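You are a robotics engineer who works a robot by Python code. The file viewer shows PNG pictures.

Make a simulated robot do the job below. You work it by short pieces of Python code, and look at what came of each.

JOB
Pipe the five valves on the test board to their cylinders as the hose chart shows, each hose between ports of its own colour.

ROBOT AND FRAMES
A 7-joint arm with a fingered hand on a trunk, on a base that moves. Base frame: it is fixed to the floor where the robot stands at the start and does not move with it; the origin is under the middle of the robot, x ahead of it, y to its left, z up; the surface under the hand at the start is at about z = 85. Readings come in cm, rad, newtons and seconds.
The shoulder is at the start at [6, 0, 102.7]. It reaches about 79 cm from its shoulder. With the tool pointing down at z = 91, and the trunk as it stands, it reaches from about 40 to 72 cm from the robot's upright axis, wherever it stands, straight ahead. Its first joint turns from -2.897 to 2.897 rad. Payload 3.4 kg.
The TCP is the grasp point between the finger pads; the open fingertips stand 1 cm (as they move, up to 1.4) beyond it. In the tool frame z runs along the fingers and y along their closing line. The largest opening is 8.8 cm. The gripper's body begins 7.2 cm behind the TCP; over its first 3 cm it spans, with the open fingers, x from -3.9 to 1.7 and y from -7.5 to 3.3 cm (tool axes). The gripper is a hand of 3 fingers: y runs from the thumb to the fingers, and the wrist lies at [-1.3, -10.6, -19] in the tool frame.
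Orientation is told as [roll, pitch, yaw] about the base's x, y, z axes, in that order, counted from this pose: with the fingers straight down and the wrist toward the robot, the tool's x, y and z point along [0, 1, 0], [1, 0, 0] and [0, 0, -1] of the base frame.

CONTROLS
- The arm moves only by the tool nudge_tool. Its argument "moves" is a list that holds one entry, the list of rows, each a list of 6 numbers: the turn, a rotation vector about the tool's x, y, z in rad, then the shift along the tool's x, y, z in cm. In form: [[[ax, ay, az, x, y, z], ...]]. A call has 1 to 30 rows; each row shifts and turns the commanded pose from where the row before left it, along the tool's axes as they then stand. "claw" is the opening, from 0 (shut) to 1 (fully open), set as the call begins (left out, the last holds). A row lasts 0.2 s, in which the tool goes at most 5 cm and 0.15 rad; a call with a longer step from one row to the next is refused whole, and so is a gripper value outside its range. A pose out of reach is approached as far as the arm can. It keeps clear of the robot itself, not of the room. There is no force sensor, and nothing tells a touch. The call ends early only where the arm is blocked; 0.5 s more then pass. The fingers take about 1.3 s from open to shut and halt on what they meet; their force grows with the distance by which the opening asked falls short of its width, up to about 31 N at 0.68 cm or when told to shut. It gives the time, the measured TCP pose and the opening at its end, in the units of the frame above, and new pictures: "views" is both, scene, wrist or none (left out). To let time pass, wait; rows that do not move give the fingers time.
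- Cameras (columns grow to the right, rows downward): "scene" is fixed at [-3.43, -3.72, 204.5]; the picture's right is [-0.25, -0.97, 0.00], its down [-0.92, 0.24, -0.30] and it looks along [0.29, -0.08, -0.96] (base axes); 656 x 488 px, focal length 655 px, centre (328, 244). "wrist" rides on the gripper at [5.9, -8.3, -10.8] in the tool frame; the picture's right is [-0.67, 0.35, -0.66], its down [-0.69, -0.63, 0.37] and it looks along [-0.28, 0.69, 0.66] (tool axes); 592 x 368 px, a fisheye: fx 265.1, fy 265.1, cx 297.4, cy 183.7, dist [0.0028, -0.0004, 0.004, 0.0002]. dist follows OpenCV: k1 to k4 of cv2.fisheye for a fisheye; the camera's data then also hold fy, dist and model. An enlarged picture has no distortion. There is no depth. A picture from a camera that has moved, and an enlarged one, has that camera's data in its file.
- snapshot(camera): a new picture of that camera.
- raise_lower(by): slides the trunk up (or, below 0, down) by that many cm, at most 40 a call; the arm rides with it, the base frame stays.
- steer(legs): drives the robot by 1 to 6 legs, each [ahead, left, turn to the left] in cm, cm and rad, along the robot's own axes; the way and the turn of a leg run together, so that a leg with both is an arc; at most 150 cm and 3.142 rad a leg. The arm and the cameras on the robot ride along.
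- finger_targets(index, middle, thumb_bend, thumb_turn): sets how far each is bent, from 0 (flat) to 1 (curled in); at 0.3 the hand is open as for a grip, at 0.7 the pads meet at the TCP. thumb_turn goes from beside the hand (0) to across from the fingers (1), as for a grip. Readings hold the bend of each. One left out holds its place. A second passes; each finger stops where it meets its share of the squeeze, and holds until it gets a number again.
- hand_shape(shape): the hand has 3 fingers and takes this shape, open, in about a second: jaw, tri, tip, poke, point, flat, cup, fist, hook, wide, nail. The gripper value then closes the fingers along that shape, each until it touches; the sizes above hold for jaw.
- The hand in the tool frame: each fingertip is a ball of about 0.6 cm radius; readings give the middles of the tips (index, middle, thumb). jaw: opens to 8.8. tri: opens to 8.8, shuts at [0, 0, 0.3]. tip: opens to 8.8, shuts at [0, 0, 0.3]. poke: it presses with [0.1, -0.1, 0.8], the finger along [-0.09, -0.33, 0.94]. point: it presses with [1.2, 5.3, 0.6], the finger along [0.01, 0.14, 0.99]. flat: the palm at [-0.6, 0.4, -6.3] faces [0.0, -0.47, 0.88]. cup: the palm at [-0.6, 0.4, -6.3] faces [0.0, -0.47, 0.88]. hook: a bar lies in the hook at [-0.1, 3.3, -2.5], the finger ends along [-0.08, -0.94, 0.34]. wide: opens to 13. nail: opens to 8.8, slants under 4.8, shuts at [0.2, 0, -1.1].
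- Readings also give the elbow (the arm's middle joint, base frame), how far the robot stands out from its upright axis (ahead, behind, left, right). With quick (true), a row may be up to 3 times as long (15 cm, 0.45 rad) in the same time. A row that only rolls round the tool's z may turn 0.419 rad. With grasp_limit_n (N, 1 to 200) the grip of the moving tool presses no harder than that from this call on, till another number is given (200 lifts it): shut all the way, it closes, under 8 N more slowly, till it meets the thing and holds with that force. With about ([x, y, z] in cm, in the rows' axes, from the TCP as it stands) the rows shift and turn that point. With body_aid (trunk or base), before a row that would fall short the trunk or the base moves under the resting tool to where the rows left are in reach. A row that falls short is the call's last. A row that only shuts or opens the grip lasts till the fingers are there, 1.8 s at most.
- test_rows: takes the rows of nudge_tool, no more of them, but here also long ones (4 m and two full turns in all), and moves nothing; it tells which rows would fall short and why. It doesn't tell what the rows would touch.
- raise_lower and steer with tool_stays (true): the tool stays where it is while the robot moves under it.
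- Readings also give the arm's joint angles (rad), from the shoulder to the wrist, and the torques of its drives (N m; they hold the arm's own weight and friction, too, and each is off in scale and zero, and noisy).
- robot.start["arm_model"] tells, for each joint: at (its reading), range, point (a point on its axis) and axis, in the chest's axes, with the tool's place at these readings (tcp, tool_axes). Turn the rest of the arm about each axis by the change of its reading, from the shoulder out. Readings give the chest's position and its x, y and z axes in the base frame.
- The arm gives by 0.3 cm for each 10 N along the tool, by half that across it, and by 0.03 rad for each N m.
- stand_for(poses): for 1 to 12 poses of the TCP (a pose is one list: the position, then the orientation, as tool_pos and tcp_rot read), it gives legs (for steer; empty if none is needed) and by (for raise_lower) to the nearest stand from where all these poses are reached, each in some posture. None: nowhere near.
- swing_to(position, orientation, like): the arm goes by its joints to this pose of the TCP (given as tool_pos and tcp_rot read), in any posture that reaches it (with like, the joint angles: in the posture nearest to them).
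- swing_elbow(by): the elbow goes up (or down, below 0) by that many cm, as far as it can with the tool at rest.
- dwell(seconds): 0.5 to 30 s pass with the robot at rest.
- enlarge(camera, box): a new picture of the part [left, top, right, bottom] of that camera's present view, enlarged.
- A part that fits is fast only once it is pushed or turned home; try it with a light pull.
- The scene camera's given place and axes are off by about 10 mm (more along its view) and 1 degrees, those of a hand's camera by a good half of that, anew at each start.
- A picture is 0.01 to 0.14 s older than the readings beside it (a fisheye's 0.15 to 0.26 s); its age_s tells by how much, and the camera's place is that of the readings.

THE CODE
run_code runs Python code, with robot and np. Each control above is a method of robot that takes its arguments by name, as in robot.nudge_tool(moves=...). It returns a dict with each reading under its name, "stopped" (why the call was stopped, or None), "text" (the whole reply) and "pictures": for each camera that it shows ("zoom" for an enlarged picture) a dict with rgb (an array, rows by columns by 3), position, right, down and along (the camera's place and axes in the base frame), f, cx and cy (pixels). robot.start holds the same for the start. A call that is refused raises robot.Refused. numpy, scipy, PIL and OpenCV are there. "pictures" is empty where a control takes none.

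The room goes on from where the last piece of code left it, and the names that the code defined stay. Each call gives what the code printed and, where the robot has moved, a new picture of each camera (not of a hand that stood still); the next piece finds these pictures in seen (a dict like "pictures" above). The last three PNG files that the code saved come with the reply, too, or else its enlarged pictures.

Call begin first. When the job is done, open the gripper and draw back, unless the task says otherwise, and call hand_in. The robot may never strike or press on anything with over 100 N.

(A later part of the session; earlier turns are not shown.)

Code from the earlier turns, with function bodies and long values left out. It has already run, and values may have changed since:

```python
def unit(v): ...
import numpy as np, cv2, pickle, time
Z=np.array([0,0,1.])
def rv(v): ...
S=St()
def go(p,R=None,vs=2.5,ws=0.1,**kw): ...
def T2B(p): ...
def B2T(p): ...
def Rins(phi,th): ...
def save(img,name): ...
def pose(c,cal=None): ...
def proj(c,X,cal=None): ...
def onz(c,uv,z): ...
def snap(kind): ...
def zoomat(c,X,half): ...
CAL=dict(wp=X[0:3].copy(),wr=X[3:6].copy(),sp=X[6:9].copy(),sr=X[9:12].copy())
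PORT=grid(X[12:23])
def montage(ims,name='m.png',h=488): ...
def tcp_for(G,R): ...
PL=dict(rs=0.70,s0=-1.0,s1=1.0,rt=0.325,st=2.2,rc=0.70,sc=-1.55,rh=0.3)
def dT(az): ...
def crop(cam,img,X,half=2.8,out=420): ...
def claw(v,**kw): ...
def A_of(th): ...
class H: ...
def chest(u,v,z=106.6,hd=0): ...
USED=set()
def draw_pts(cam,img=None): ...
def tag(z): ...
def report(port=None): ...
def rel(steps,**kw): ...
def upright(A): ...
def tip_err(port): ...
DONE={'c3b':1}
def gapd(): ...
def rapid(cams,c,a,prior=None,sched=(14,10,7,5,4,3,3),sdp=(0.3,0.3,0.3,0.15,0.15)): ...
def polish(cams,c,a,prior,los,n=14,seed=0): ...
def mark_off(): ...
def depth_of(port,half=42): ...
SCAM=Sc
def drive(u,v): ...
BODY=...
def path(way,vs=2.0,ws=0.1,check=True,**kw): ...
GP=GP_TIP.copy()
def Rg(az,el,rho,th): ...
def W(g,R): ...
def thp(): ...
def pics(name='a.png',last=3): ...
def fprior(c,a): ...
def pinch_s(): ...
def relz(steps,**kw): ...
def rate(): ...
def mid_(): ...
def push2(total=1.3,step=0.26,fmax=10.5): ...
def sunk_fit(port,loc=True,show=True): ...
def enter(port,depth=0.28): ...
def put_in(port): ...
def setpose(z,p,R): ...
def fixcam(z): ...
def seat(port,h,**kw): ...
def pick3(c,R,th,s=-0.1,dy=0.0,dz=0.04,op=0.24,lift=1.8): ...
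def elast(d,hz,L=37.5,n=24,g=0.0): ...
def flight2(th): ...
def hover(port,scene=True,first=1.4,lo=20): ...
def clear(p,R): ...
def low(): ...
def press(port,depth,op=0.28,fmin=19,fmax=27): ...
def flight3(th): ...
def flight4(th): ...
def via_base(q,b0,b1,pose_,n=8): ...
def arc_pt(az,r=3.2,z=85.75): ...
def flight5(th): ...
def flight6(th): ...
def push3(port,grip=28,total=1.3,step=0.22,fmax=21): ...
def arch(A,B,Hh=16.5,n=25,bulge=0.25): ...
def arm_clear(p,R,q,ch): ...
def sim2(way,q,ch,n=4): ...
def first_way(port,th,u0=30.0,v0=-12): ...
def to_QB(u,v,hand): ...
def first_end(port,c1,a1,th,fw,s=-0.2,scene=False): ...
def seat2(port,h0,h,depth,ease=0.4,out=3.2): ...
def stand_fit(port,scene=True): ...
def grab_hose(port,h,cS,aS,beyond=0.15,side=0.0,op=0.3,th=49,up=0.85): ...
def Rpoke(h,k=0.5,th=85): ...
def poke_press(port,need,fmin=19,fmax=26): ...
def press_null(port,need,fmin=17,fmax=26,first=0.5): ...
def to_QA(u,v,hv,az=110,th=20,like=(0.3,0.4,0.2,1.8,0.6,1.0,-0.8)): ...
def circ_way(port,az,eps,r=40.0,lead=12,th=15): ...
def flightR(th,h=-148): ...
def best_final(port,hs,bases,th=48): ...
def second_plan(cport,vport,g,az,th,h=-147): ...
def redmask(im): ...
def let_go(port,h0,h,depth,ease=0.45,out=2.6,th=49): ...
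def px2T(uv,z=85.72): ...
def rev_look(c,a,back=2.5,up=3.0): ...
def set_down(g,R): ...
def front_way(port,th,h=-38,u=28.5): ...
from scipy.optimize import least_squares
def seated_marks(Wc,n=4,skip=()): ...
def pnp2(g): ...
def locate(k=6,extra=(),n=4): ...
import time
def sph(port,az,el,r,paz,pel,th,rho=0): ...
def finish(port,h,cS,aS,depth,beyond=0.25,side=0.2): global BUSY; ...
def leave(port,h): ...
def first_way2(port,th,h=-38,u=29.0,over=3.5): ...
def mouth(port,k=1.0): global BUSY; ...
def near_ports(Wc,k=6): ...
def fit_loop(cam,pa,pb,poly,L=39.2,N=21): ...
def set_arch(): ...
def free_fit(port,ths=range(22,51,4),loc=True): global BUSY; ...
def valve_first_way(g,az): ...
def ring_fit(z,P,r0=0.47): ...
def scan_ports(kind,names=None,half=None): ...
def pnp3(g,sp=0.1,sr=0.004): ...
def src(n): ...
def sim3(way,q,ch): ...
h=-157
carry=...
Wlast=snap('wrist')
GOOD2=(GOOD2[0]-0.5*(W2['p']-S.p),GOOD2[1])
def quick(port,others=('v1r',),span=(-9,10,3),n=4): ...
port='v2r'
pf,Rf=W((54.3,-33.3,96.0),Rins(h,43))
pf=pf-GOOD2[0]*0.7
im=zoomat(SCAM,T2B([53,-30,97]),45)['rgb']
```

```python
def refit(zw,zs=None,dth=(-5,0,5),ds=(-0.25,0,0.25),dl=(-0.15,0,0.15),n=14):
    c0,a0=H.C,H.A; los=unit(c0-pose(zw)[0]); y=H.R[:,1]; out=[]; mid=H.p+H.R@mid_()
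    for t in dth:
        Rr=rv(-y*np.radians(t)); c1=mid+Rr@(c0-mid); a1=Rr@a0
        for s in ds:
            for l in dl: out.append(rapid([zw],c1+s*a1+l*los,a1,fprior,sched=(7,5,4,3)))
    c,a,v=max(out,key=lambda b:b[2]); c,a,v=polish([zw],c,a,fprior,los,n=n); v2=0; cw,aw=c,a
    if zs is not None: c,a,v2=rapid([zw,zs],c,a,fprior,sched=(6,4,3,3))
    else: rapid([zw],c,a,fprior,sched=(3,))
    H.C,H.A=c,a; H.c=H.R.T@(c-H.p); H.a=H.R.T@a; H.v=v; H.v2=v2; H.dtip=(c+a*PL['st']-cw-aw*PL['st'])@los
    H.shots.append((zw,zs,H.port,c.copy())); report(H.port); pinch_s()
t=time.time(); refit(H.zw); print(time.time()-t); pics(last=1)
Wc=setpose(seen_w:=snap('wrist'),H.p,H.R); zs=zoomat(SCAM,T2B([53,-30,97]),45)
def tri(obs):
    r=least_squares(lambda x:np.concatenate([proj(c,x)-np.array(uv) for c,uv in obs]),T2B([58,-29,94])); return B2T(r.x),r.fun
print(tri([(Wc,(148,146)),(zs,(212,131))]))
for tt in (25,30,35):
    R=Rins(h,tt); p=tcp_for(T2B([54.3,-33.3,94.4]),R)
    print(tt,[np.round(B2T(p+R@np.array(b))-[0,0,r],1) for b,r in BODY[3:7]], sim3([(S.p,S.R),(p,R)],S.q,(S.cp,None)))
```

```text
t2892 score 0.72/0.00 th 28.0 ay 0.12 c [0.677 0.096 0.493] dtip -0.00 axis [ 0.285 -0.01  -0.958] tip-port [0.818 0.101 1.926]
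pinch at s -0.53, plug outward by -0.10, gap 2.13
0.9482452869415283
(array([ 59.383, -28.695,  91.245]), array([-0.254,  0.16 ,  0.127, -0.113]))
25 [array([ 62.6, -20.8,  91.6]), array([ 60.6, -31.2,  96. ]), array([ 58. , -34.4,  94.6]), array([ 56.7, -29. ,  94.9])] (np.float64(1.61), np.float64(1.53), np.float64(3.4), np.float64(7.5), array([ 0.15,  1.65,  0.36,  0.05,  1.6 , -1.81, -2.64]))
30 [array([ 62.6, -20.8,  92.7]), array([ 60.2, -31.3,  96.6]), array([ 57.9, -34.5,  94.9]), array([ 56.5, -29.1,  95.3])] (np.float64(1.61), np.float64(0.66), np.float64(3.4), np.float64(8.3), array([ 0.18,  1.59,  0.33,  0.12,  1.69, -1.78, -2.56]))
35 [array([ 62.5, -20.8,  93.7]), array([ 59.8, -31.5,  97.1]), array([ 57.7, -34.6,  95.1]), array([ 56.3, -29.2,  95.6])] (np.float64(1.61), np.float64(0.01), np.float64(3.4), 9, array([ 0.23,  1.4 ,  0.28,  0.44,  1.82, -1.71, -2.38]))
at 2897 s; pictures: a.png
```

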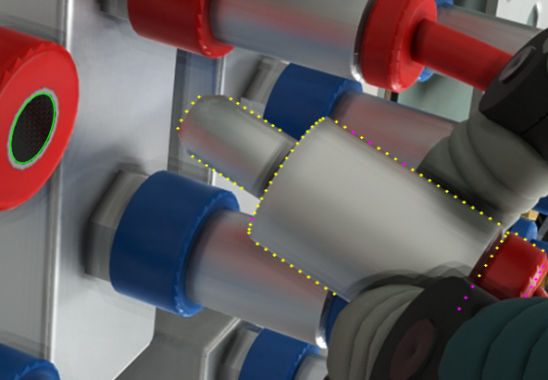

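```python
h=-142
for tt in (28,32,36):
    R=Rins(h,tt); p=tcp_for(T2B([54.3,-33.3,94.4]),R); print(tt,sim3([(S.p,S.R),(p,R)],S.q,(S.cp,None)))
R=Rins(h,35); path([(tcp_for(T2B([54.1,-33.4,96.2]),R),R)],vs=0.6,ws=0.06,check=False)
def look2(port,others=('v1r',),scene=False,**kw):
    H.col=port[-1]; c0=setpose(Wlast,S.p,S.R)
    z=zoomat(c0,S.p+S.R@(H.c+1.1*H.a),46); zs={m:zoomat(c0,PORT[m],48) for m in others}; H.t=S.r['time_s']
    zc=tag(zoomat(SCAM,S.p+S.R@H.c,55)) if scene else None
    p,R=(z['p']+S.p)/2+H.good[0],H.good[1]@z['R']; g={}
    for m,zz in [(port,z)]+list(zs.items()):
        zz=setpose(zz,p,R); mu,r,q=ring_fit(zz,PORT[m],0.46)
        if q>0.6: g[m]=(zz,mu,PORT[m],0.6)
    if g: H.p,H.R,res=pnp3(g,sp=0.15,sr=0.007)
    else: H.p,H.R,res=p,R,[]
    H.cj=CAL; mark_off(); H.dR=H.R@S.R.T; zw=tag(fixcam(z)); H.zw,H.zs=zw,zc; H.port=port
    H.C,H.A=H.p+H.R@H.c,H.R@H.a; refit(zw,zc,**kw); H.log.append((H.t,round(float(thp()),1)))
    print('   rings',list(g),np.round(res,1),'true-read',np.round(B2T(H.p-(z['p']+S.p)/2),2),'gap %.2f'%gapd())
look2(port,scene=True); pics(last=1); print(H.log,S.q)
```

```text
28 (np.float64(1.52), np.float64(0.0), np.float64(3.4), np.float64(8.7), array([ 0.25,  1.15,  0.24,  0.98,  1.73, -1.52, -2.28]))
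32 (np.float64(1.48), np.float64(0.0), np.float64(3.4), 9, array([ 0.28,  1.1 ,  0.27,  1.04,  1.74, -1.48, -2.23]))
36 (np.float64(1.43), np.float64(0.0), np.float64(3.4), 9, array([ 0.32,  1.06,  0.3 ,  1.09,  1.75, -1.43, -2.19]))
t2903 score 0.48/0.33 th 31.2 ay 0.10 c [0.921 0.029 0.559] dtip 0.02 axis [ 0.115 -0.044 -0.992] tip-port [0.224 0.001 1.038]
pinch at s -0.81, plug outward by -0.20, gap 2.27
   rings ['v2r', 'v1r'] [0.7 0.7] true-read [-0.09  0.16  0.02] gap 2.27
[(2888.0, 22.9), (2892.5, 24.8), (2902.6, 31.2)] [ 0.291  1.016  0.257  1.105  1.791 -1.433 -2.222]
at 2903 s; pictures: scene, wrist, a.png
```

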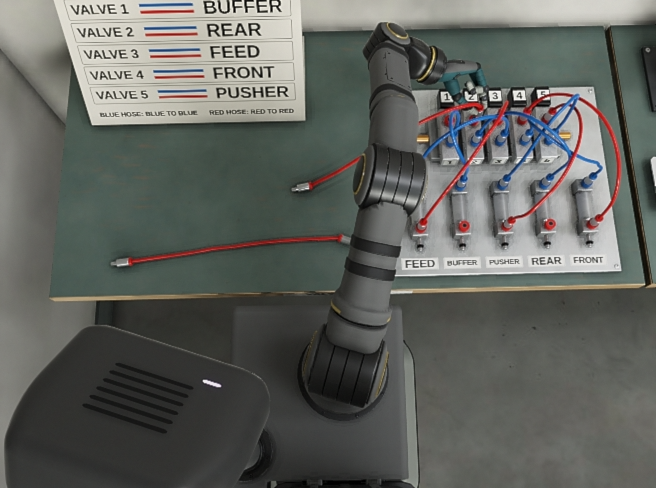

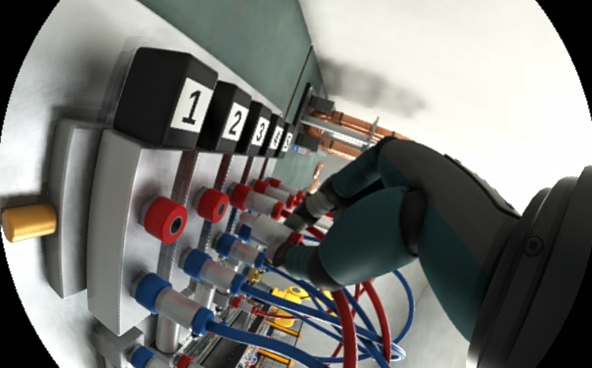

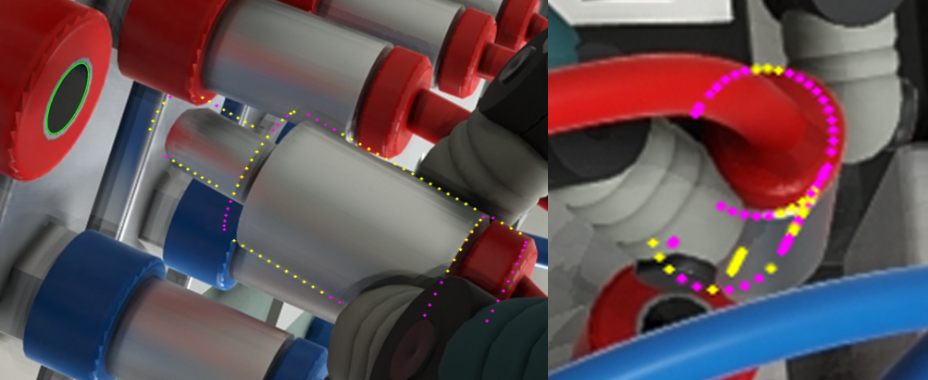

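```python
H.c=mid_()+0.5*A_of(34)+np.array([0.05,0,-0.05]); H.a=unit(A_of(34)+[0,0.05,0])
look2(port,scene=False,dth=(-4,2,8,14),ds=(-0.2,0,0.2),dl=(-0.15,0.05,0.25),n=12); pics(last=1); print(H.log,S.tips)
```

```text
t2903 score 0.31/0.00 th 37.7 ay 0.06 c [ 0.545 -0.024  0.628] dtip 0.00 axis [-0.001 -0.079 -0.997] tip-port [-0.304 -0.222  1.263]
pinch at s -0.52, plug outward by -0.01, gap 2.27
   rings ['v2r', 'v1r'] [0.8 0.8] true-read [-0.1   0.13 -0.  ] gap 2.27
[(2888.0, 22.9), (2892.5, 24.8), (2902.6, 31.2), (2902.6, 37.7)] [[ 0.17  1.06  0.33]
 [-0.65 -0.17 -4.92]
 [ 0.09 -1.21  0.3 ]]
at 2905 s; pictures: a.png
```

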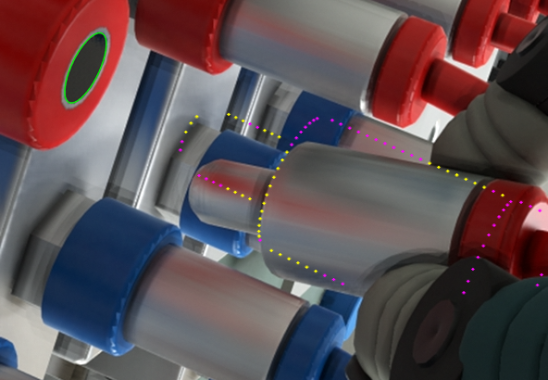

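```python
h=-155
R=Rins(h,50); path([(tcp_for(T2B([54.2,-33.45,96.1]),R),R)],vs=1.0,ws=0.13,check=False)
H.c=mid_()+0.45*A_of(54); H.a=A_of(54)
quick(port,span=(-16,17,4)); pics(last=1); print(H.log,S.tips)
```

```text
t2906 score 0.73/0.00 th 54.2 ay 0.03 c [ 0.473 -0.009  0.75 ] dtip -0.00 axis [-0.058 -0.065 -0.996] tip-port [-0.266 -0.211  1.09 ]
   rings ['v2r', 'v1r'] [1.3 1.5] true-read [-0.05  0.15  0.05] gap 2.34 real 2.3+0.3 s
pinch at s -0.65, plug outward by -0.06, gap 2.34
[(2888.0, 22.9), (2892.5, 24.8), (2902.6, 31.2), (2902.6, 37.7), (2906.4, 54.2)] [[ 0.17  1.06  0.33]
 [-0.65 -0.17 -4.92]
 [-0.09 -1.26  0.19]]
at 2906 s; pictures: scene, wrist, a.png
```

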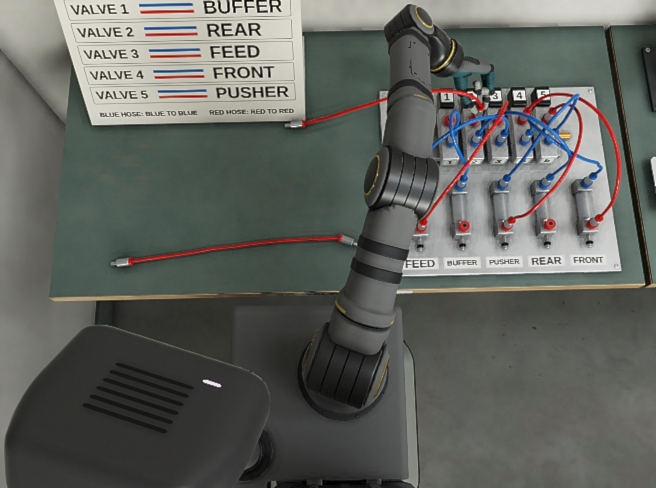

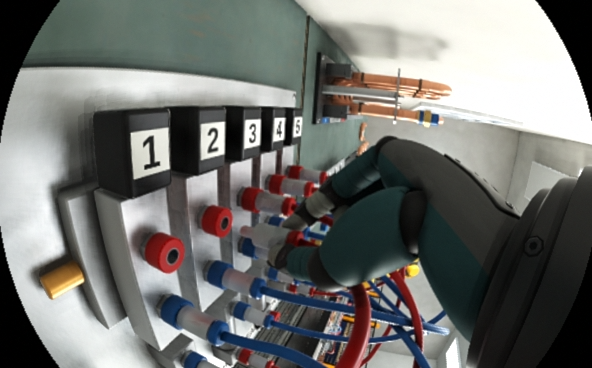

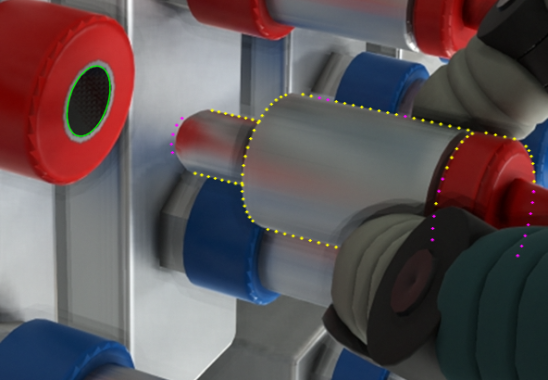

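```python
def lead(deg):
    Rr=rv(np.array([0,-np.radians(deg),0])); mid=mid_(); H.c=mid+Rr@(H.c-mid); H.a=Rr@H.a; H.C=H.p+H.R@H.c; H.A=H.R@H.a
quick(port,span=(-2,15,4),n=3); ok=H.v>0.5 and thp()<70
if ok:
    r=np.clip(rate(),-1,3); print('rate',r); lead(r*1.5)
    relz([(Z*0.38-tip_err(port),upright(H.A)-Z*0.08,0.45)],ws=0.08)
    quick(port,span=(-4,6,3),n=3); e=tip_err(port)
    ok=H.v>0.5 and np.linalg.norm(e[:2])<0.35 and e[2]>0.05
if ok:
    r=np.clip(rate(),-1,3); print('rate',r); lead(r*1.2)
    F=enter(port,0.3)
    if gapd()>1.75 and F[2]>-3.6: push2()
    else: print('RIM?')
    save(zoomat(setpose(Wlast,S.p,S.R),PORT[port]+Z*1.5,46)['rgb'],'b.png')
pics(last=2); print(H.log,S.tips)
```

```text
t2906 score 0.44/0.00 th 53.8 ay -0.03 c [ 0.525 -0.088  0.625] dtip -0.00 axis [-0.079 -0.006 -0.997] tip-port [-0.242  0.044  1.151]
   rings ['v2r', 'v1r'] [1.2 1.4] true-read [-0.05  0.15  0.05] gap 2.34 real 2.1+0.6 s
pinch at s -0.58, plug outward by -0.18, gap 2.34
[(2888.0, 22.9), (2892.5, 24.8), (2902.6, 31.2), (2902.6, 37.7), (2906.4, 54.2), (2906.4, 53.8)] [[ 0.17  1.06  0.33]
 [-0.65 -0.17 -4.92]
 [-0.09 -1.26  0.19]]
at 2906 s; pictures: a.png
```

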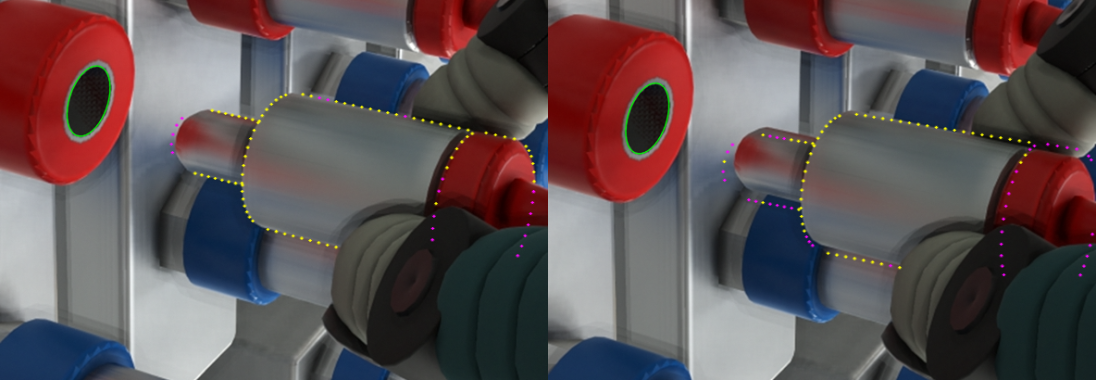

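```python
refit(H.zw,dth=(-3,0,3),ds=(-0.1,0.05),dl=(0,0.15,0.3),n=14); H.log=[(H.t,thp())]
if H.v>0.55:
    relz([(Z*0.4-tip_err(port),upright(H.A),0.45)],ws=0.08)
    look2(port,dth=(-2,1,4),ds=(0,),dl=(-0.12,0,0.12),n=10)
pics(last=2); print(H.log,S.tips)
```

```text
t2906 score 0.75/0.00 th 54.6 ay 0.04 c [0.469 0.011 0.783] dtip 0.00 axis [-0.062 -0.073 -0.995] tip-port [-0.294 -0.258  1.071]
pinch at s -0.68, plug outward by -0.05, gap 2.34
t2907 score 0.75/0.00 th 54.9 ay 0.04 c [0.469 0.013 0.784] dtip -0.00 axis [ 0.    -0.015 -1.   ] tip-port [-0.006  0.015  0.501]
pinch at s -0.68, plug outward by -0.05, gap 2.34
   rings ['v2r', 'v1r'] [0.5 0.6] true-read [-0.    0.15  0.02] gap 2.34
[(2906.4, np.float64(54.58019690208558)), (2907.2, 54.9)] [[ 0.17  1.06  0.33]
 [-0.65 -0.17 -4.92]
 [-0.09 -1.26  0.19]]
at 2907 s; pictures: scene, wrist, a.png
```

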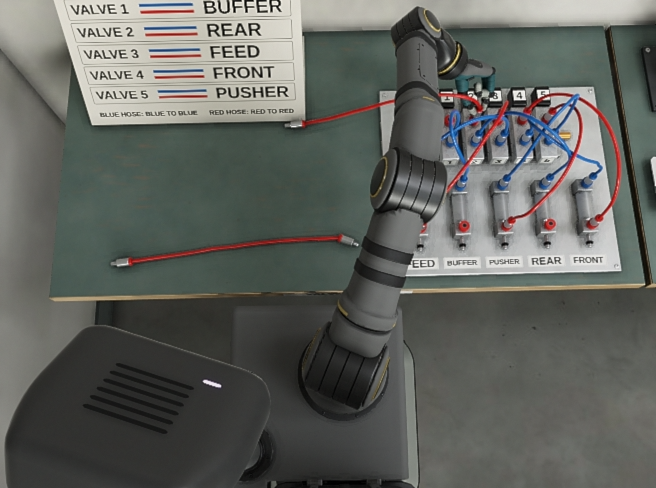

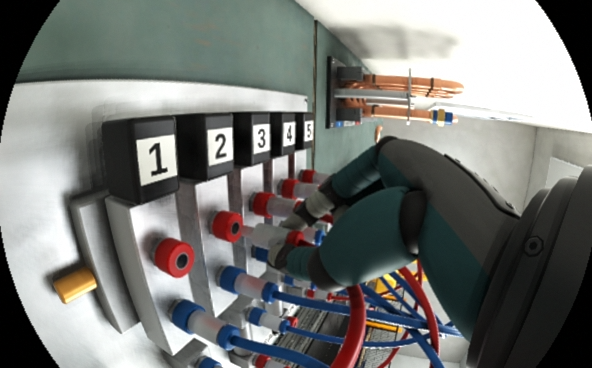

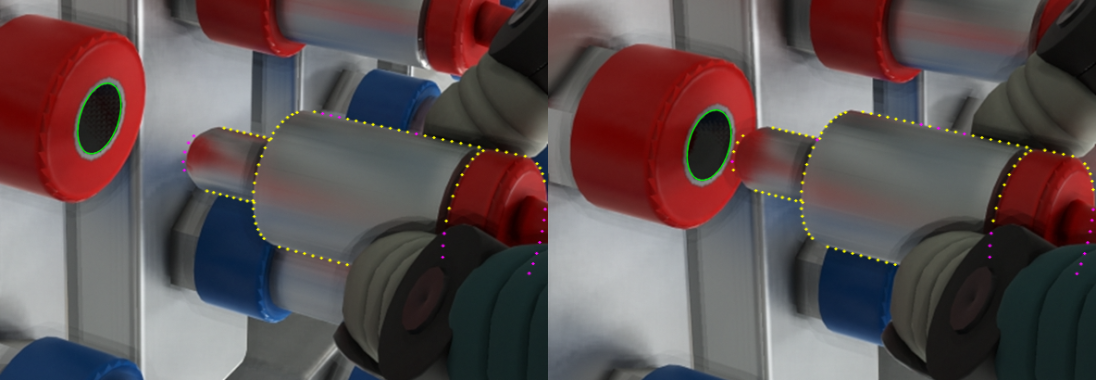

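```python
zc=tag(zoomat(SCAM,H.C,55)); C0,A0=H.C.copy(),H.A.copy()
c1,a1,v2=rapid([H.zw,zc],H.C,H.A,fprior,sched=(6,4,3,3)); print('with scene',v2,B2T(c1+a1*PL['st']-PORT[port]),B2T(a1))
imS=crop(zc,draw_pts(zc),c1-a1,2.0,410)
if v2>0.5 and np.linalg.norm(c1-C0)<0.2: H.C=(c1+C0)/2; H.A=unit(a1+A0); H.c=H.R.T@(H.C-H.p); H.a=H.R.T@H.A
F=enter(port,0.3)
im=zoomat(setpose(Wlast,S.p,S.R),PORT[port]+Z*1.0,36)['rgb']; montage([imS,im],'a.png',560); print(S.tips)
```

```text
with scene 0.6506891827961818 [-0.033 -0.025  0.464] [ 0.002 -0.008 -1.   ]
entered, force [ 0.   0.4 -2.2]
[[ 0.17  1.06  0.33]
 [-0.65 -0.17 -4.92]
 [-0.09 -1.26  0.19]]
at 2909 s; pictures: scene, wrist, a.png
```

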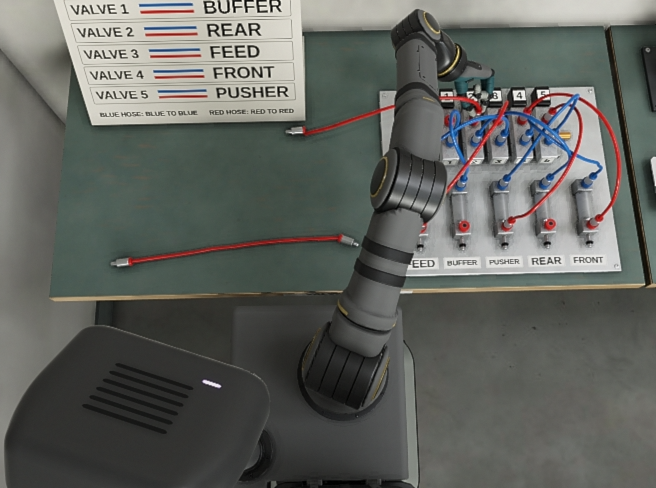

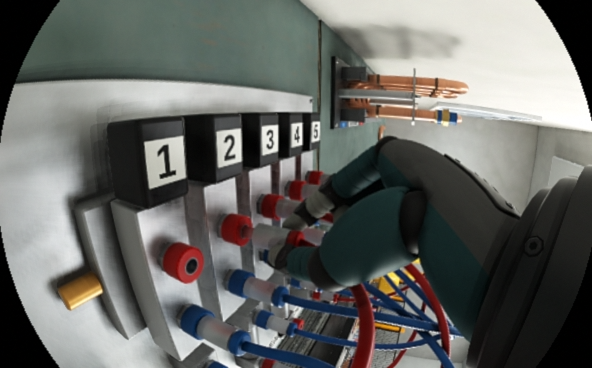

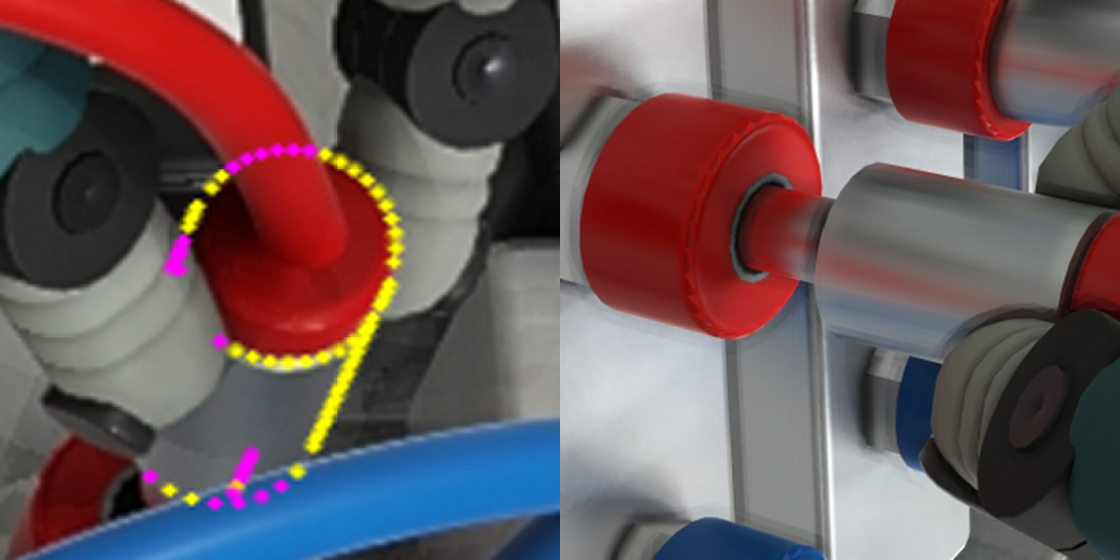

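```python
push2(); sunk_fit(port); pics(last=1); print(S.tips)
```

```text
push 0.34/4/0.06 0.61/3/0.17 0.56/7/0.06 0.70/9/0.13 0.87/11/0.12
  pnp v1r:0.1 v1b:0.3 c3b:0.3 true-read [0.03 0.24 0.01]
sunk: score 0.77 depth 0.74 tilt [ 0.06  0.05 -1.  ] tip [ 0.06  0.04 -0.74] pinch-port [0.07 0.19 1.82]
pinch at s -0.29, plug outward by 0.26, gap 2.00
[[ 0.09  0.85  0.46]
 [-0.74 -0.14 -4.97]
 [-0.1  -1.13  0.25]]
at 2915 s; pictures: scene, wrist, a.png
```

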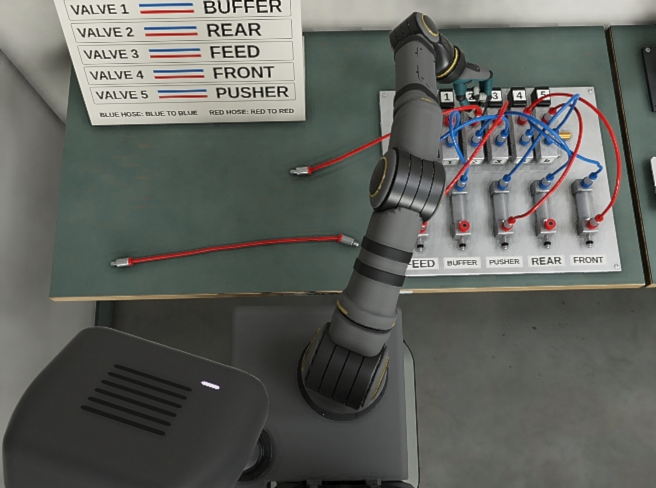

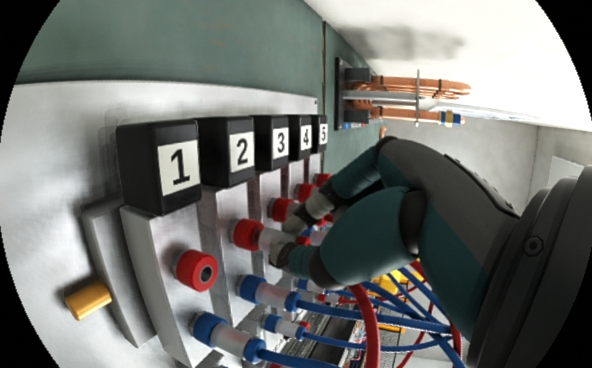

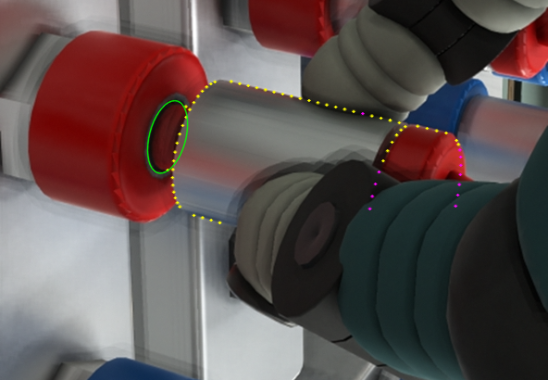

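```python
h=-158
rel([(Z*0.45,np.zeros(3),0.25)]); claw(0.3,grasp_limit_n=200)
top=PL['st']-PL['sc']-0.74; R=Rins(h,50)
path([(tcp_for(PORT[port]+Z*(top+0.85)-dT(h)*0.6,R)-H.good[0],R)],vs=0.5,ws=0.06,check=False)
cS,aS,v=stand_fit(port,scene=True); pics(last=1); save(zoomat(SCAM,PORT[port]+Z*3,30)['rgb'],'b.png')
```

```text
pnp v1r:0.1 c4r:0.1 v1b:0.1 v2b:0.4 true-read [0.03 0.06 0.01]
standing: score 0.78/0.63 depth 0.76 axis [ 0.04  0.   -1.  ] collar top [-0.11  0.03  3.16]
at 2919 s; pictures: scene, wrist, a.png, b.png
```

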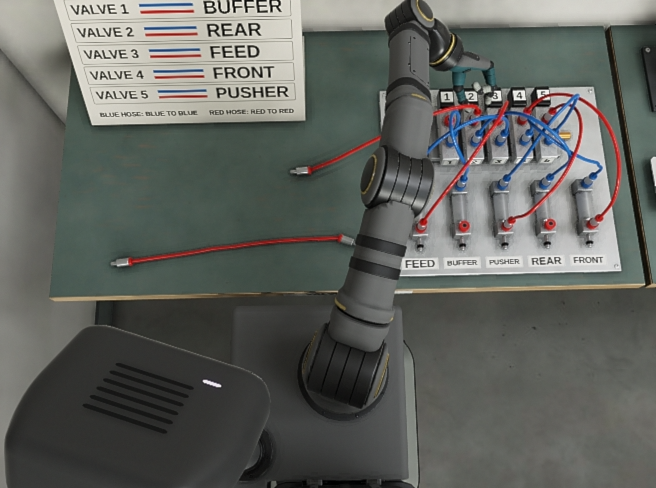

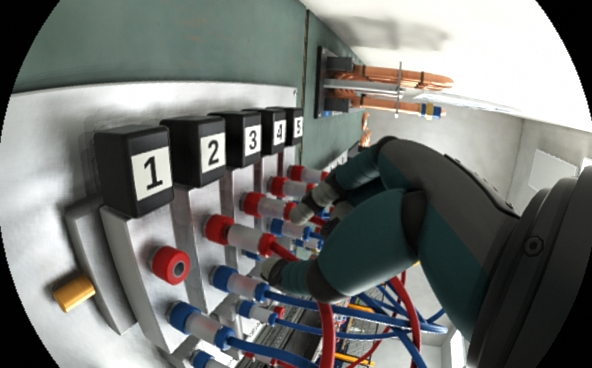

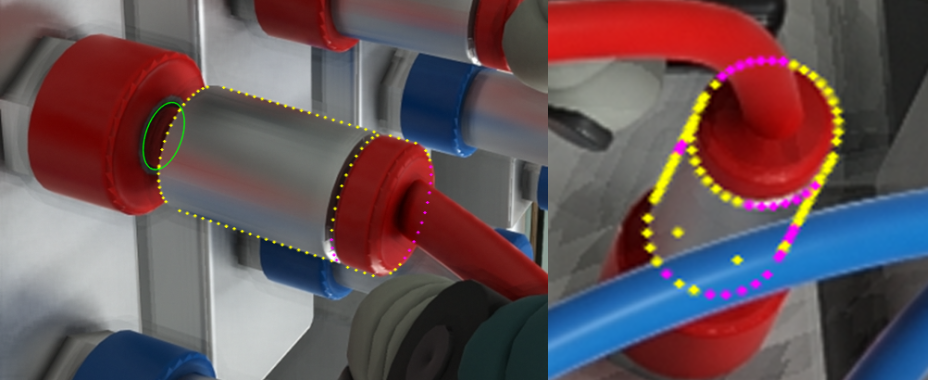

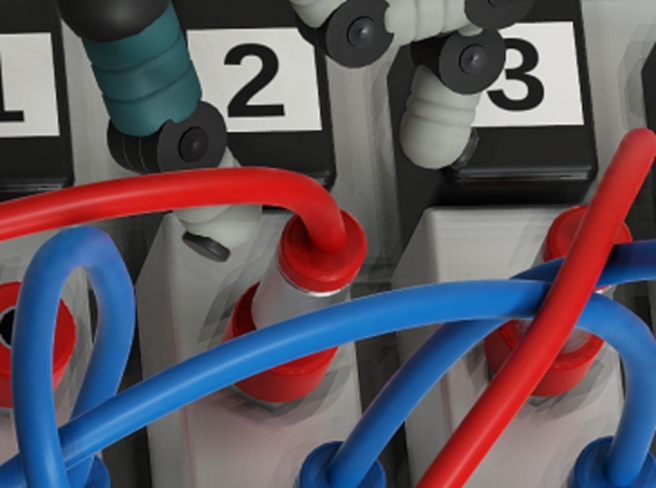

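```python
def grab2(port,h,cS,aS,beyond=0.15,side=0.0,th=49,up=0.85):
    R=Rins(h,th); T=cS+aS*PL['sc']+Z*up+dT(h)*beyond+dT(h+90)*side
    path([(tcp_for(T,R)-H.good[0],R)],vs=0.5,ws=0.06,check=False)
    locate(k=3); d=T-(H.p+H.R@GP)
    if np.linalg.norm(d)>0.1: rel([(d,np.zeros(3),0.3)])
    claw(0.0,grasp_limit_n=200); m=mid_(); print('closed: gap %.2f mid'%gapd(),m,'rel port',np.round(B2T(H.p+H.R@m-PORT[port]),2))
    montage([zoomat(snap('wrist'),T,45)['rgb'],zoomat(SCAM,T,25)['rgb']],'a.png',480)
    return 0.86<gapd()<1.6 and abs(m[1])<0.45
ok=grab2(port,h,cS,aS,beyond=0.1,side=-0.1); print(ok)
```

```text
pnp v1r:0.1 c4r:0.1 v1b:0.0 v2b:0.4 true-read [-0.02  0.2  -0.01]
closed: gap 1.24 mid [-0.01  -0.145  0.355] rel port [-0.43  0.15  3.99]
True
at 2922 s; pictures: scene, wrist, a.png
```

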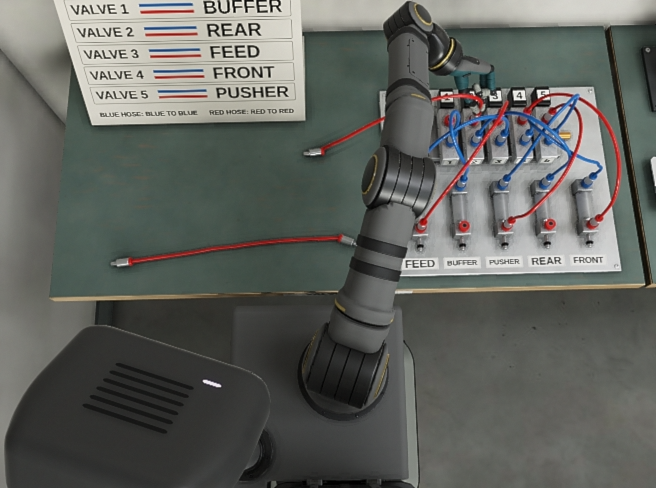

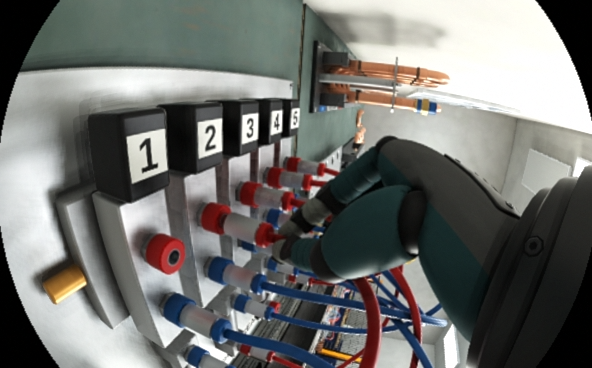

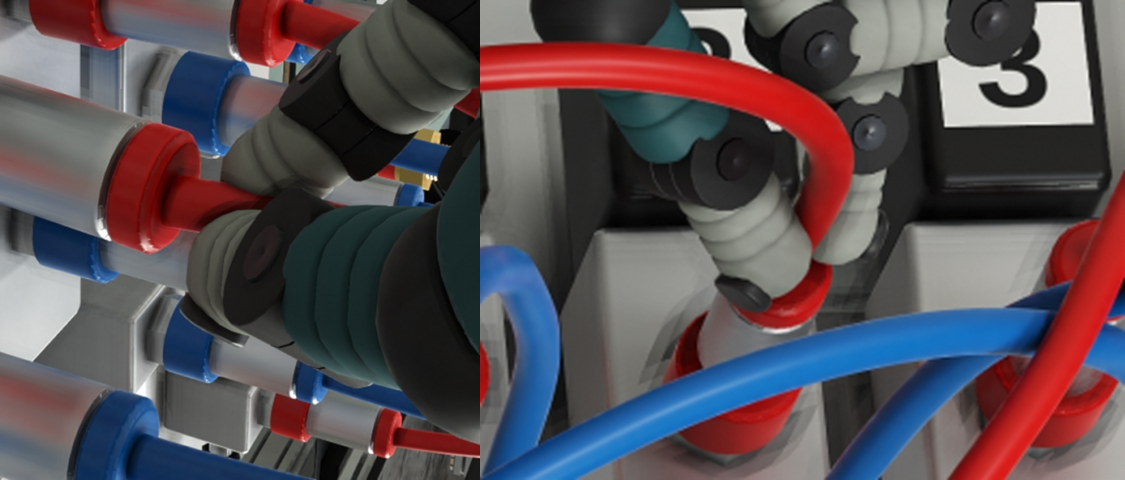

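```python
m=H.p+H.R@mid_()-PORT[port]; d=-0.55*m*[1,1,0]; d*=min(1,0.3/(np.linalg.norm(d)+1e-9))
rel([(d,np.zeros(3),0.3)])
press_null(port,1.2-0.76+0.22,fmin=15)
claw(0.3,grasp_limit_n=200)
go(S.p-dT(h)*0.8+Z*0.4,S.R,vs=0.5)
locate(k=4); d,v=depth_of(port); print('depth',d,v)
montage([H.im,H.seat],'a.png',480)
```

```text
press: gap 1.06 0.20/6(-1,1) 0.38/9(-1,1) 0.35/10(-2,1) 0.76/8(-2,2) 0.88/9(-2,2) 0.99/10(-2,2) 1.27/11(-3,2) 1.18/16(-2,4)
  pnp v1r:0.0 v1b:0.2 v2b:0.1 true-read [-0.    0.2   0.15]
depth 1.2153471601929766 0.7253080200775064
at 2936 s; pictures: scene, wrist, a.png
```

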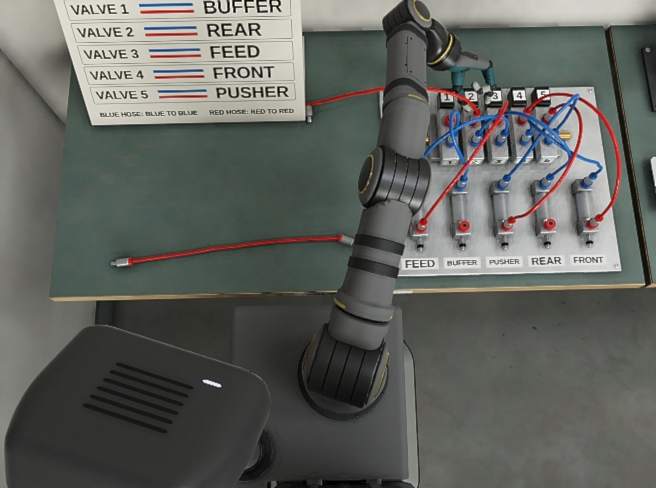

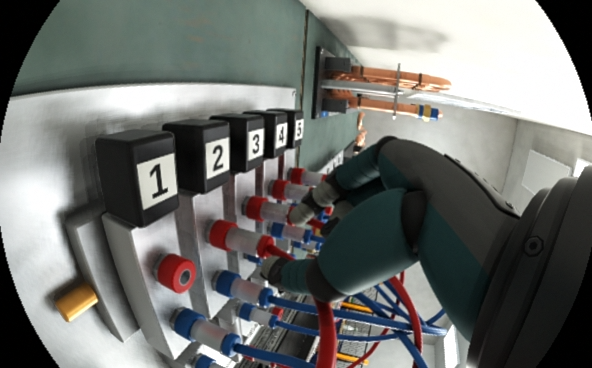

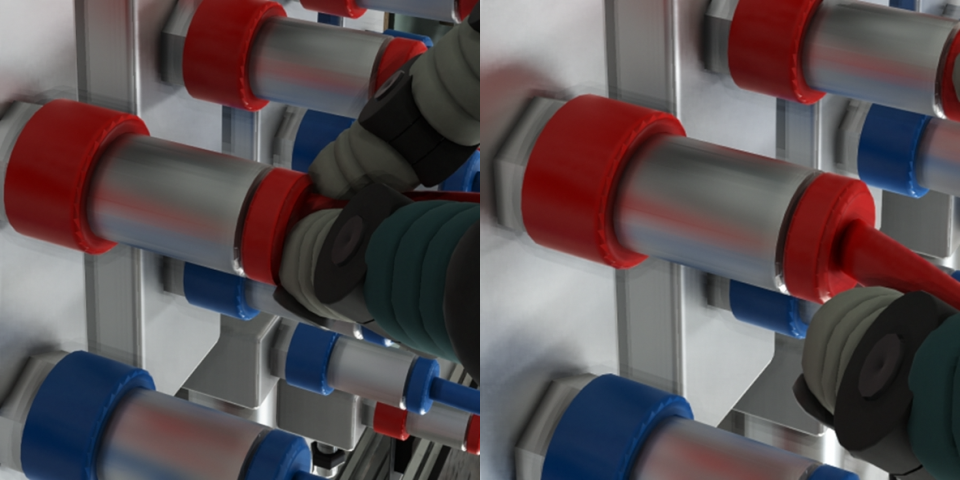

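```python
USED.add(port); BUSY=set(); DONE[port]=d
z1=zoomat(SCAM,T2B([59,-3,86]),40); z2=zoomat(SCAM,T2B([57,-16,92]),110)
montage([z1['rgb'],z2['rgb']],'a.png',488); print(px2T((309,113)), B2T(S.p))
```

```text
[59.5  -2.27] [ 55.353 -33.28   95.74 ]
at 2936 s; pictures: a.png
```

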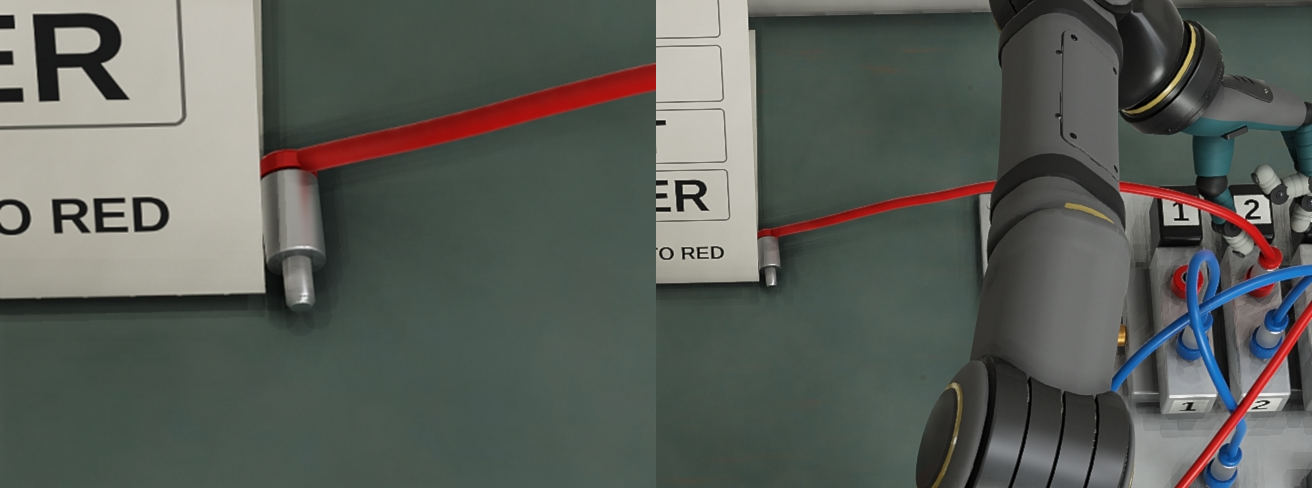

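```python
way=[W((58.3,-32.6,96.2),Rins(-158,60)),W((60,-32.5,99),Rins(-156,68)),W((60.5,-32,108),Rins(-150,75)),W((58,-30,120),Rg(30,-45,0,49))]
sim2([(S.p,S.R)]+way,S.q,(S.cp,None))
path(way[:2],vs=0.8,ws=0.07)
```

```text
[ 55.4 -33.3  95.7] q [ 0.34  1.14  0.36  0.8   1.91 -1.55 -2.13] err 0.00 fore 4.9 hand 3.8 chart 9.0
[ 58.4 -32.6  96.5] q [ 0.38  1.14  0.46  0.73  1.91 -1.49 -2.08] err 0.00 fore 5.1 hand 4.1 chart 9.0
[ 60.1 -32.5  99.3] q [ 0.45  1.06  0.56  0.79  1.9  -1.42 -2.06] err 0.00 fore 5.6 hand 6.0 chart 9.0
[ 60.5 -32.  108.3] q [ 0.55  0.89  0.72  0.83  1.92 -1.4  -2.18] err 0.00 fore 8.1 hand 7.6 chart 9.0
[ 57.9 -30.  120.3] q [ 0.86  0.62  1.03  0.98  2.11 -1.35 -2.14] err 0.00 fore 9.0 hand 9.0 chart 9.0
at 2938 s; pictures: scene, wrist
```

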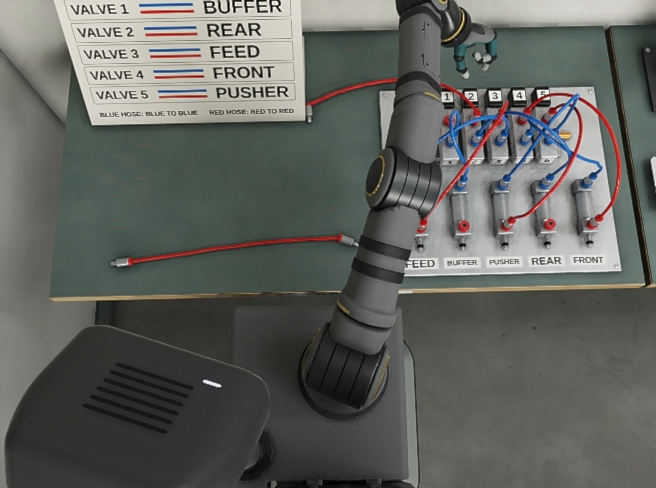

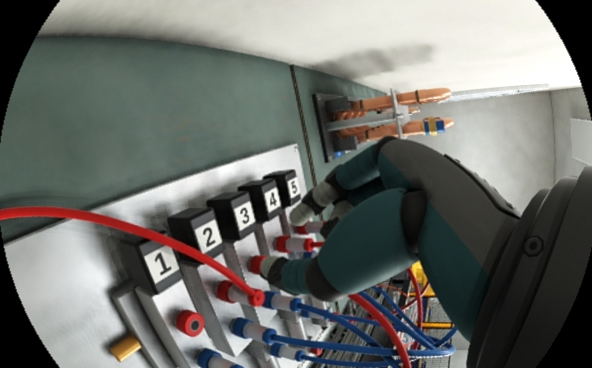

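```python
path(way[2:],vs=2.0,ws=0.1)
H.good=(np.zeros(3),np.eye(3))
to_QA(-14,-5,-8,az=100,th=20,like=(0.7,0.45,0.3,2.0,1.3,0.8,-1.3))
z2=zoomat(SCAM,T2B([58,-17,88]),105); save(cv2.resize(z2['rgb'],None,fx=1.6,fy=1.6),'a.png'); print(B2T(S.p),B2T(S.cp))
```

```text
swing q [ 0.614  0.056  0.255  2.061  0.869  0.778 -0.998] elbow [-33.982  -7.119 135.65 ]
[ 31.979  -7.898 105.17 ] [-14.131  -5.056 109.7  ]
at 2951 s; pictures: scene, wrist, a.png
```

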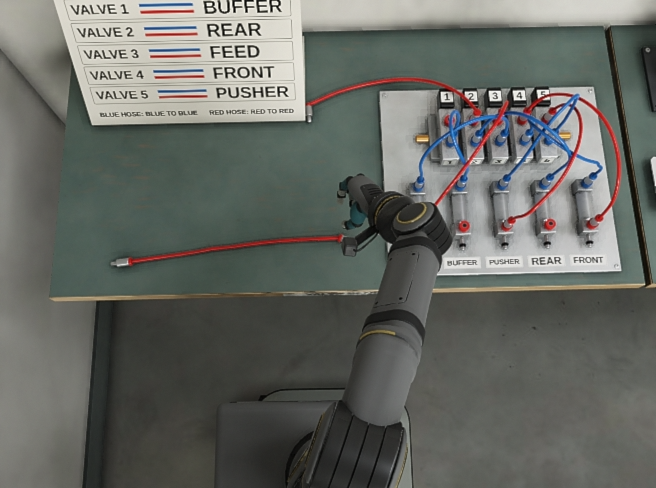

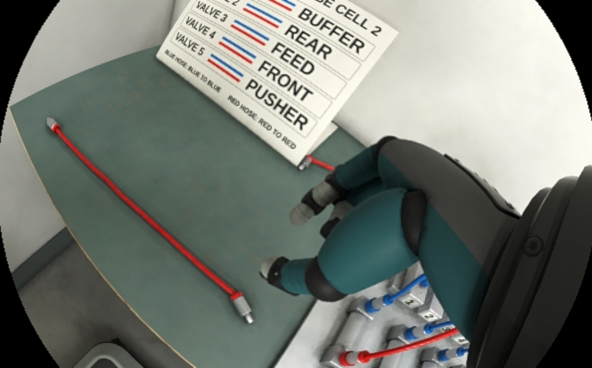

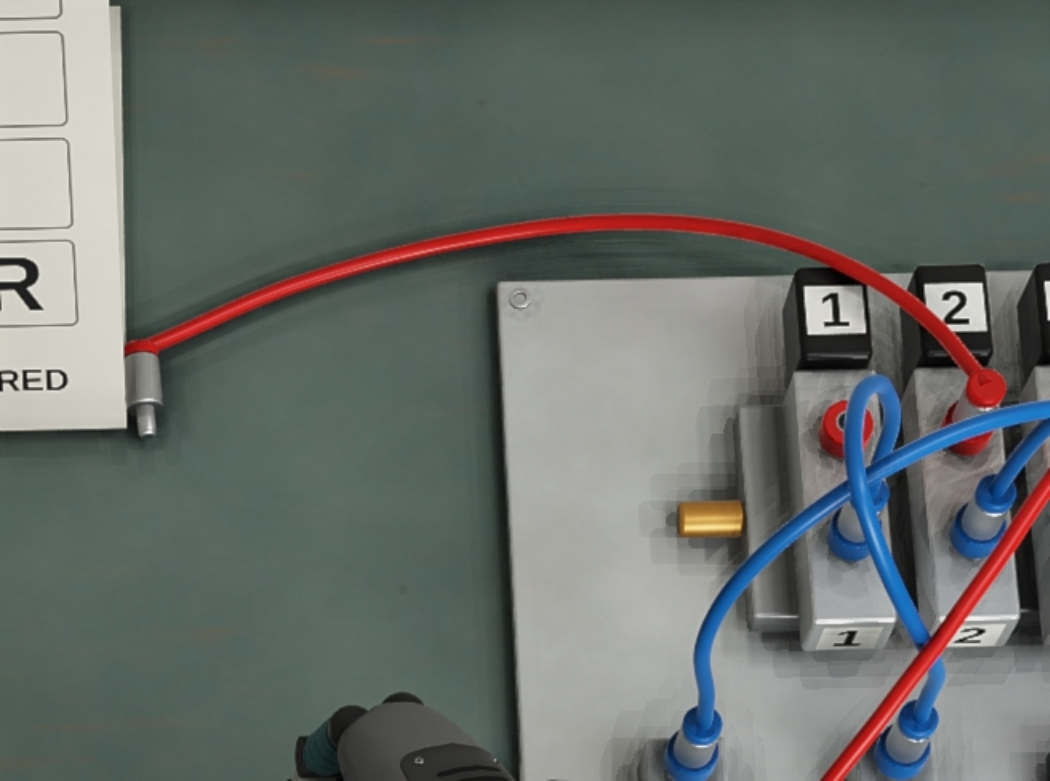

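```python
def hose_line(z,cols,zz):
    f=z['rgb'].astype(float); red=np.clip(f[...,0]-np.maximum(f[...,1],f[...,2])-25,0,None); out=[]
    for x in cols:
        w=red[:260,x]; y=(w*np.arange(260)).sum()/w.sum(); out.append(B2T(onz(z,np.array([x+0.5,y+0.5]),zz)))
    return np.array(out)
L=hose_line(z2,[110,130,150,170,190,220,250],85.42); print(np.round(L,2))
g=L[2]; azh=np.degrees(np.arctan2(*(L[1]-L[3])[[1,0]])); print(g,azh)
for tt in (15,30):
    R=Rg(azh,0,0,tt)
    way=[W((48,-6,102),R),W((g[0],g[1]-1,95),R),W((g[0],g[1],85.6),R),W((g[0]-1,g[1]-3,94),R),W((52,-4,96),R),W((44,-1,93),Rg(110,0,0,tt))]
    for b in ((1.8,-4),(1.8,4)):
        print(tt,b); sim2(way,S.q,chest(b[0],b[1],110))
```

```text
[[ 62.07  -3.57  85.42]
 [ 62.67  -4.87  85.42]
 [ 63.28  -6.16  85.42]
 [ 63.84  -7.46  85.42]
 [ 64.32  -8.76  85.42]
 [ 64.95 -10.71  85.42]
 [ 65.48 -12.66  85.42]]
[63.285 -6.161 85.42 ] 114.30982715574629
15 (1.8, -4)
[ 48.   -6.1 102.3] q [ 0.6   0.17  0.27  2.01  0.83  0.8  -1.22] err 0.00 fore 9.0 hand 8.5 chart 9.0
[63.3 -7.3 95.3] q [ 0.4   0.82  0.21  1.26  0.62  0.79 -1.01] err 0.00 fore 7.2 hand 6.9 chart 4.2
[63.3 -6.3 85.9] q [ 0.42  1.02  0.26  1.26  0.67  0.62 -1.15] err 0.00 fore 5.2 hand 7.7 chart 3.2
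[62.3 -9.3 94.3] q [ 0.46  0.83  0.23  1.3   0.63  0.78 -1.07] err 0.00 fore 5.2 hand 6.2 chart 6.2
[52.  -4.1 96.3] q [ 0.6   0.42  0.38  1.92  0.81  0.61 -1.24] err 0.00 fore 5.7 hand 5.6 chart 5.7
[44.  -1.1 93.3] q [ 0.76  0.23  0.55  2.34  1.23  0.44 -1.6 ] err 0.00 fore 8.0 hand 7.6 chart 9.0
15 (1.8, 4)
[ 48.   -6.1 102.3] q [ 0.71  0.29  0.18  1.85  0.78  0.95 -1.32] err 0.00 fore 9.0 hand 8.5 chart 9.0
[63.3 -7.3 95.3] q [ 0.5   0.94  0.15  1.05  0.63  0.96 -1.08] err 0.00 fore 7.2 hand 6.9 chart 4.2
[63.3 -6.3 85.9] q [ 0.5   1.12  0.19  1.06  0.66  0.81 -1.21] err 0.00 fore 6.3 hand 7.7 chart 3.2
[62.3 -9.3 94.3] q [ 0.55  0.95  0.17  1.06  0.63  0.97 -1.12] err 0.00 fore 5.8 hand 6.2 chart 6.2
[52.  -4.1 96.3] q [ 0.69  0.5   0.28  1.78  0.77  0.77 -1.33] err 0.00 fore 5.9 hand 5.6 chart 5.7
[44.  -1.1 93.3] q [ 0.83  0.3   0.38  2.22  1.04  0.61 -1.62] err 0.00 fore 8.0 hand 7.6 chart 9.0
30 (1.8, -4)
[ 48.1  -6.2 102.2] q [ 0.64  0.33  0.23  1.89  0.89  1.02 -1.19] err 0.00 fore 5.1 hand 4.8 chart 9.0
[63.4 -7.3 95.2] q [ 0.43  1.    0.19  1.03  0.74  1.05 -0.94] err 0.00 fore 3.8 hand 3.5 chart 4.8
[63.4 -6.3 85.8] q [ 0.43  1.19  0.22  1.    0.76  0.93 -1.07] err 0.00 fore 2.2 hand 6.0 chart 3.8
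[62.4 -9.3 94.2] q [ 0.48  1.    0.21  1.06  0.73  1.06 -0.99] err 0.00 fore 2.0 hand 4.9 chart 6.8
[52.1 -4.2 96.2] q [ 0.62  0.56  0.32  1.78  0.88  0.85 -1.21] err 0.00 fore 2.6 hand 2.3 chart 5.6
[44.1 -1.2 93.2] q [ 0.75  0.38  0.43  2.22  1.16  0.68 -1.51] err 0.00 fore 3.3 hand 3.0 chart 9.0
30 (1.8, 4)
[ 48.1  -6.2 102.2] q [ 0.74  0.46  0.16  1.69  0.81  1.18 -1.23] err 0.00 fore 5.1 hand 4.8 chart 9.0
[63.4 -7.3 95.2] q [ 0.52  1.19  0.15  0.67  0.7   1.28 -0.92] err 0.00 fore 3.8 hand 3.5 chart 4.8
[63.4 -6.3 85.8] q [ 0.51  1.38  0.17  0.64  0.7   1.16 -1.03] err 0.00 fore 3.6 hand 6.0 chart 3.8
[62.4 -9.3 94.2] q [ 0.57  1.21  0.17  0.66  0.68  1.29 -0.96] err 0.00 fore 2.8 hand 4.9 chart 6.8
[52.1 -4.2 96.2] q [ 0.72  0.66  0.26  1.6   0.79  1.01 -1.23] err 0.00 fore 2.6 hand 2.3 chart 5.6
[44.1 -1.2 93.2] q [ 0.86  0.46  0.33  2.07  0.97  0.84 -1.49] err 0.00 fore 3.3 hand 3.0 chart 9.0
at 2951 s; pictures: none, as the robot has not moved
```

```python
drive(1.8,0); R=Rg(azh,0,0,15); claw(0.22,grasp_limit_n=200)
path([W((56,-7,99),R),W((g[0]+1.2,g[1]-3,89.5),R)],vs=2.0)
Wc=snap('wrist'); zw=zoomat(Wc,T2B(g),55); im=zw['rgb'].copy()
for zz,col in ((85.3,(255,255,0)),(85.8,(0,255,255))):
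    for X in hose_line(z2,range(105,260,8),zz):
        uv=proj(zw,T2B(X)); cv2.circle(im,(int(uv[0]),int(uv[1])),2,col,-1)
save(im,'a.png')
```

```text
at 2956 s; pictures: scene, wrist, a.png
```

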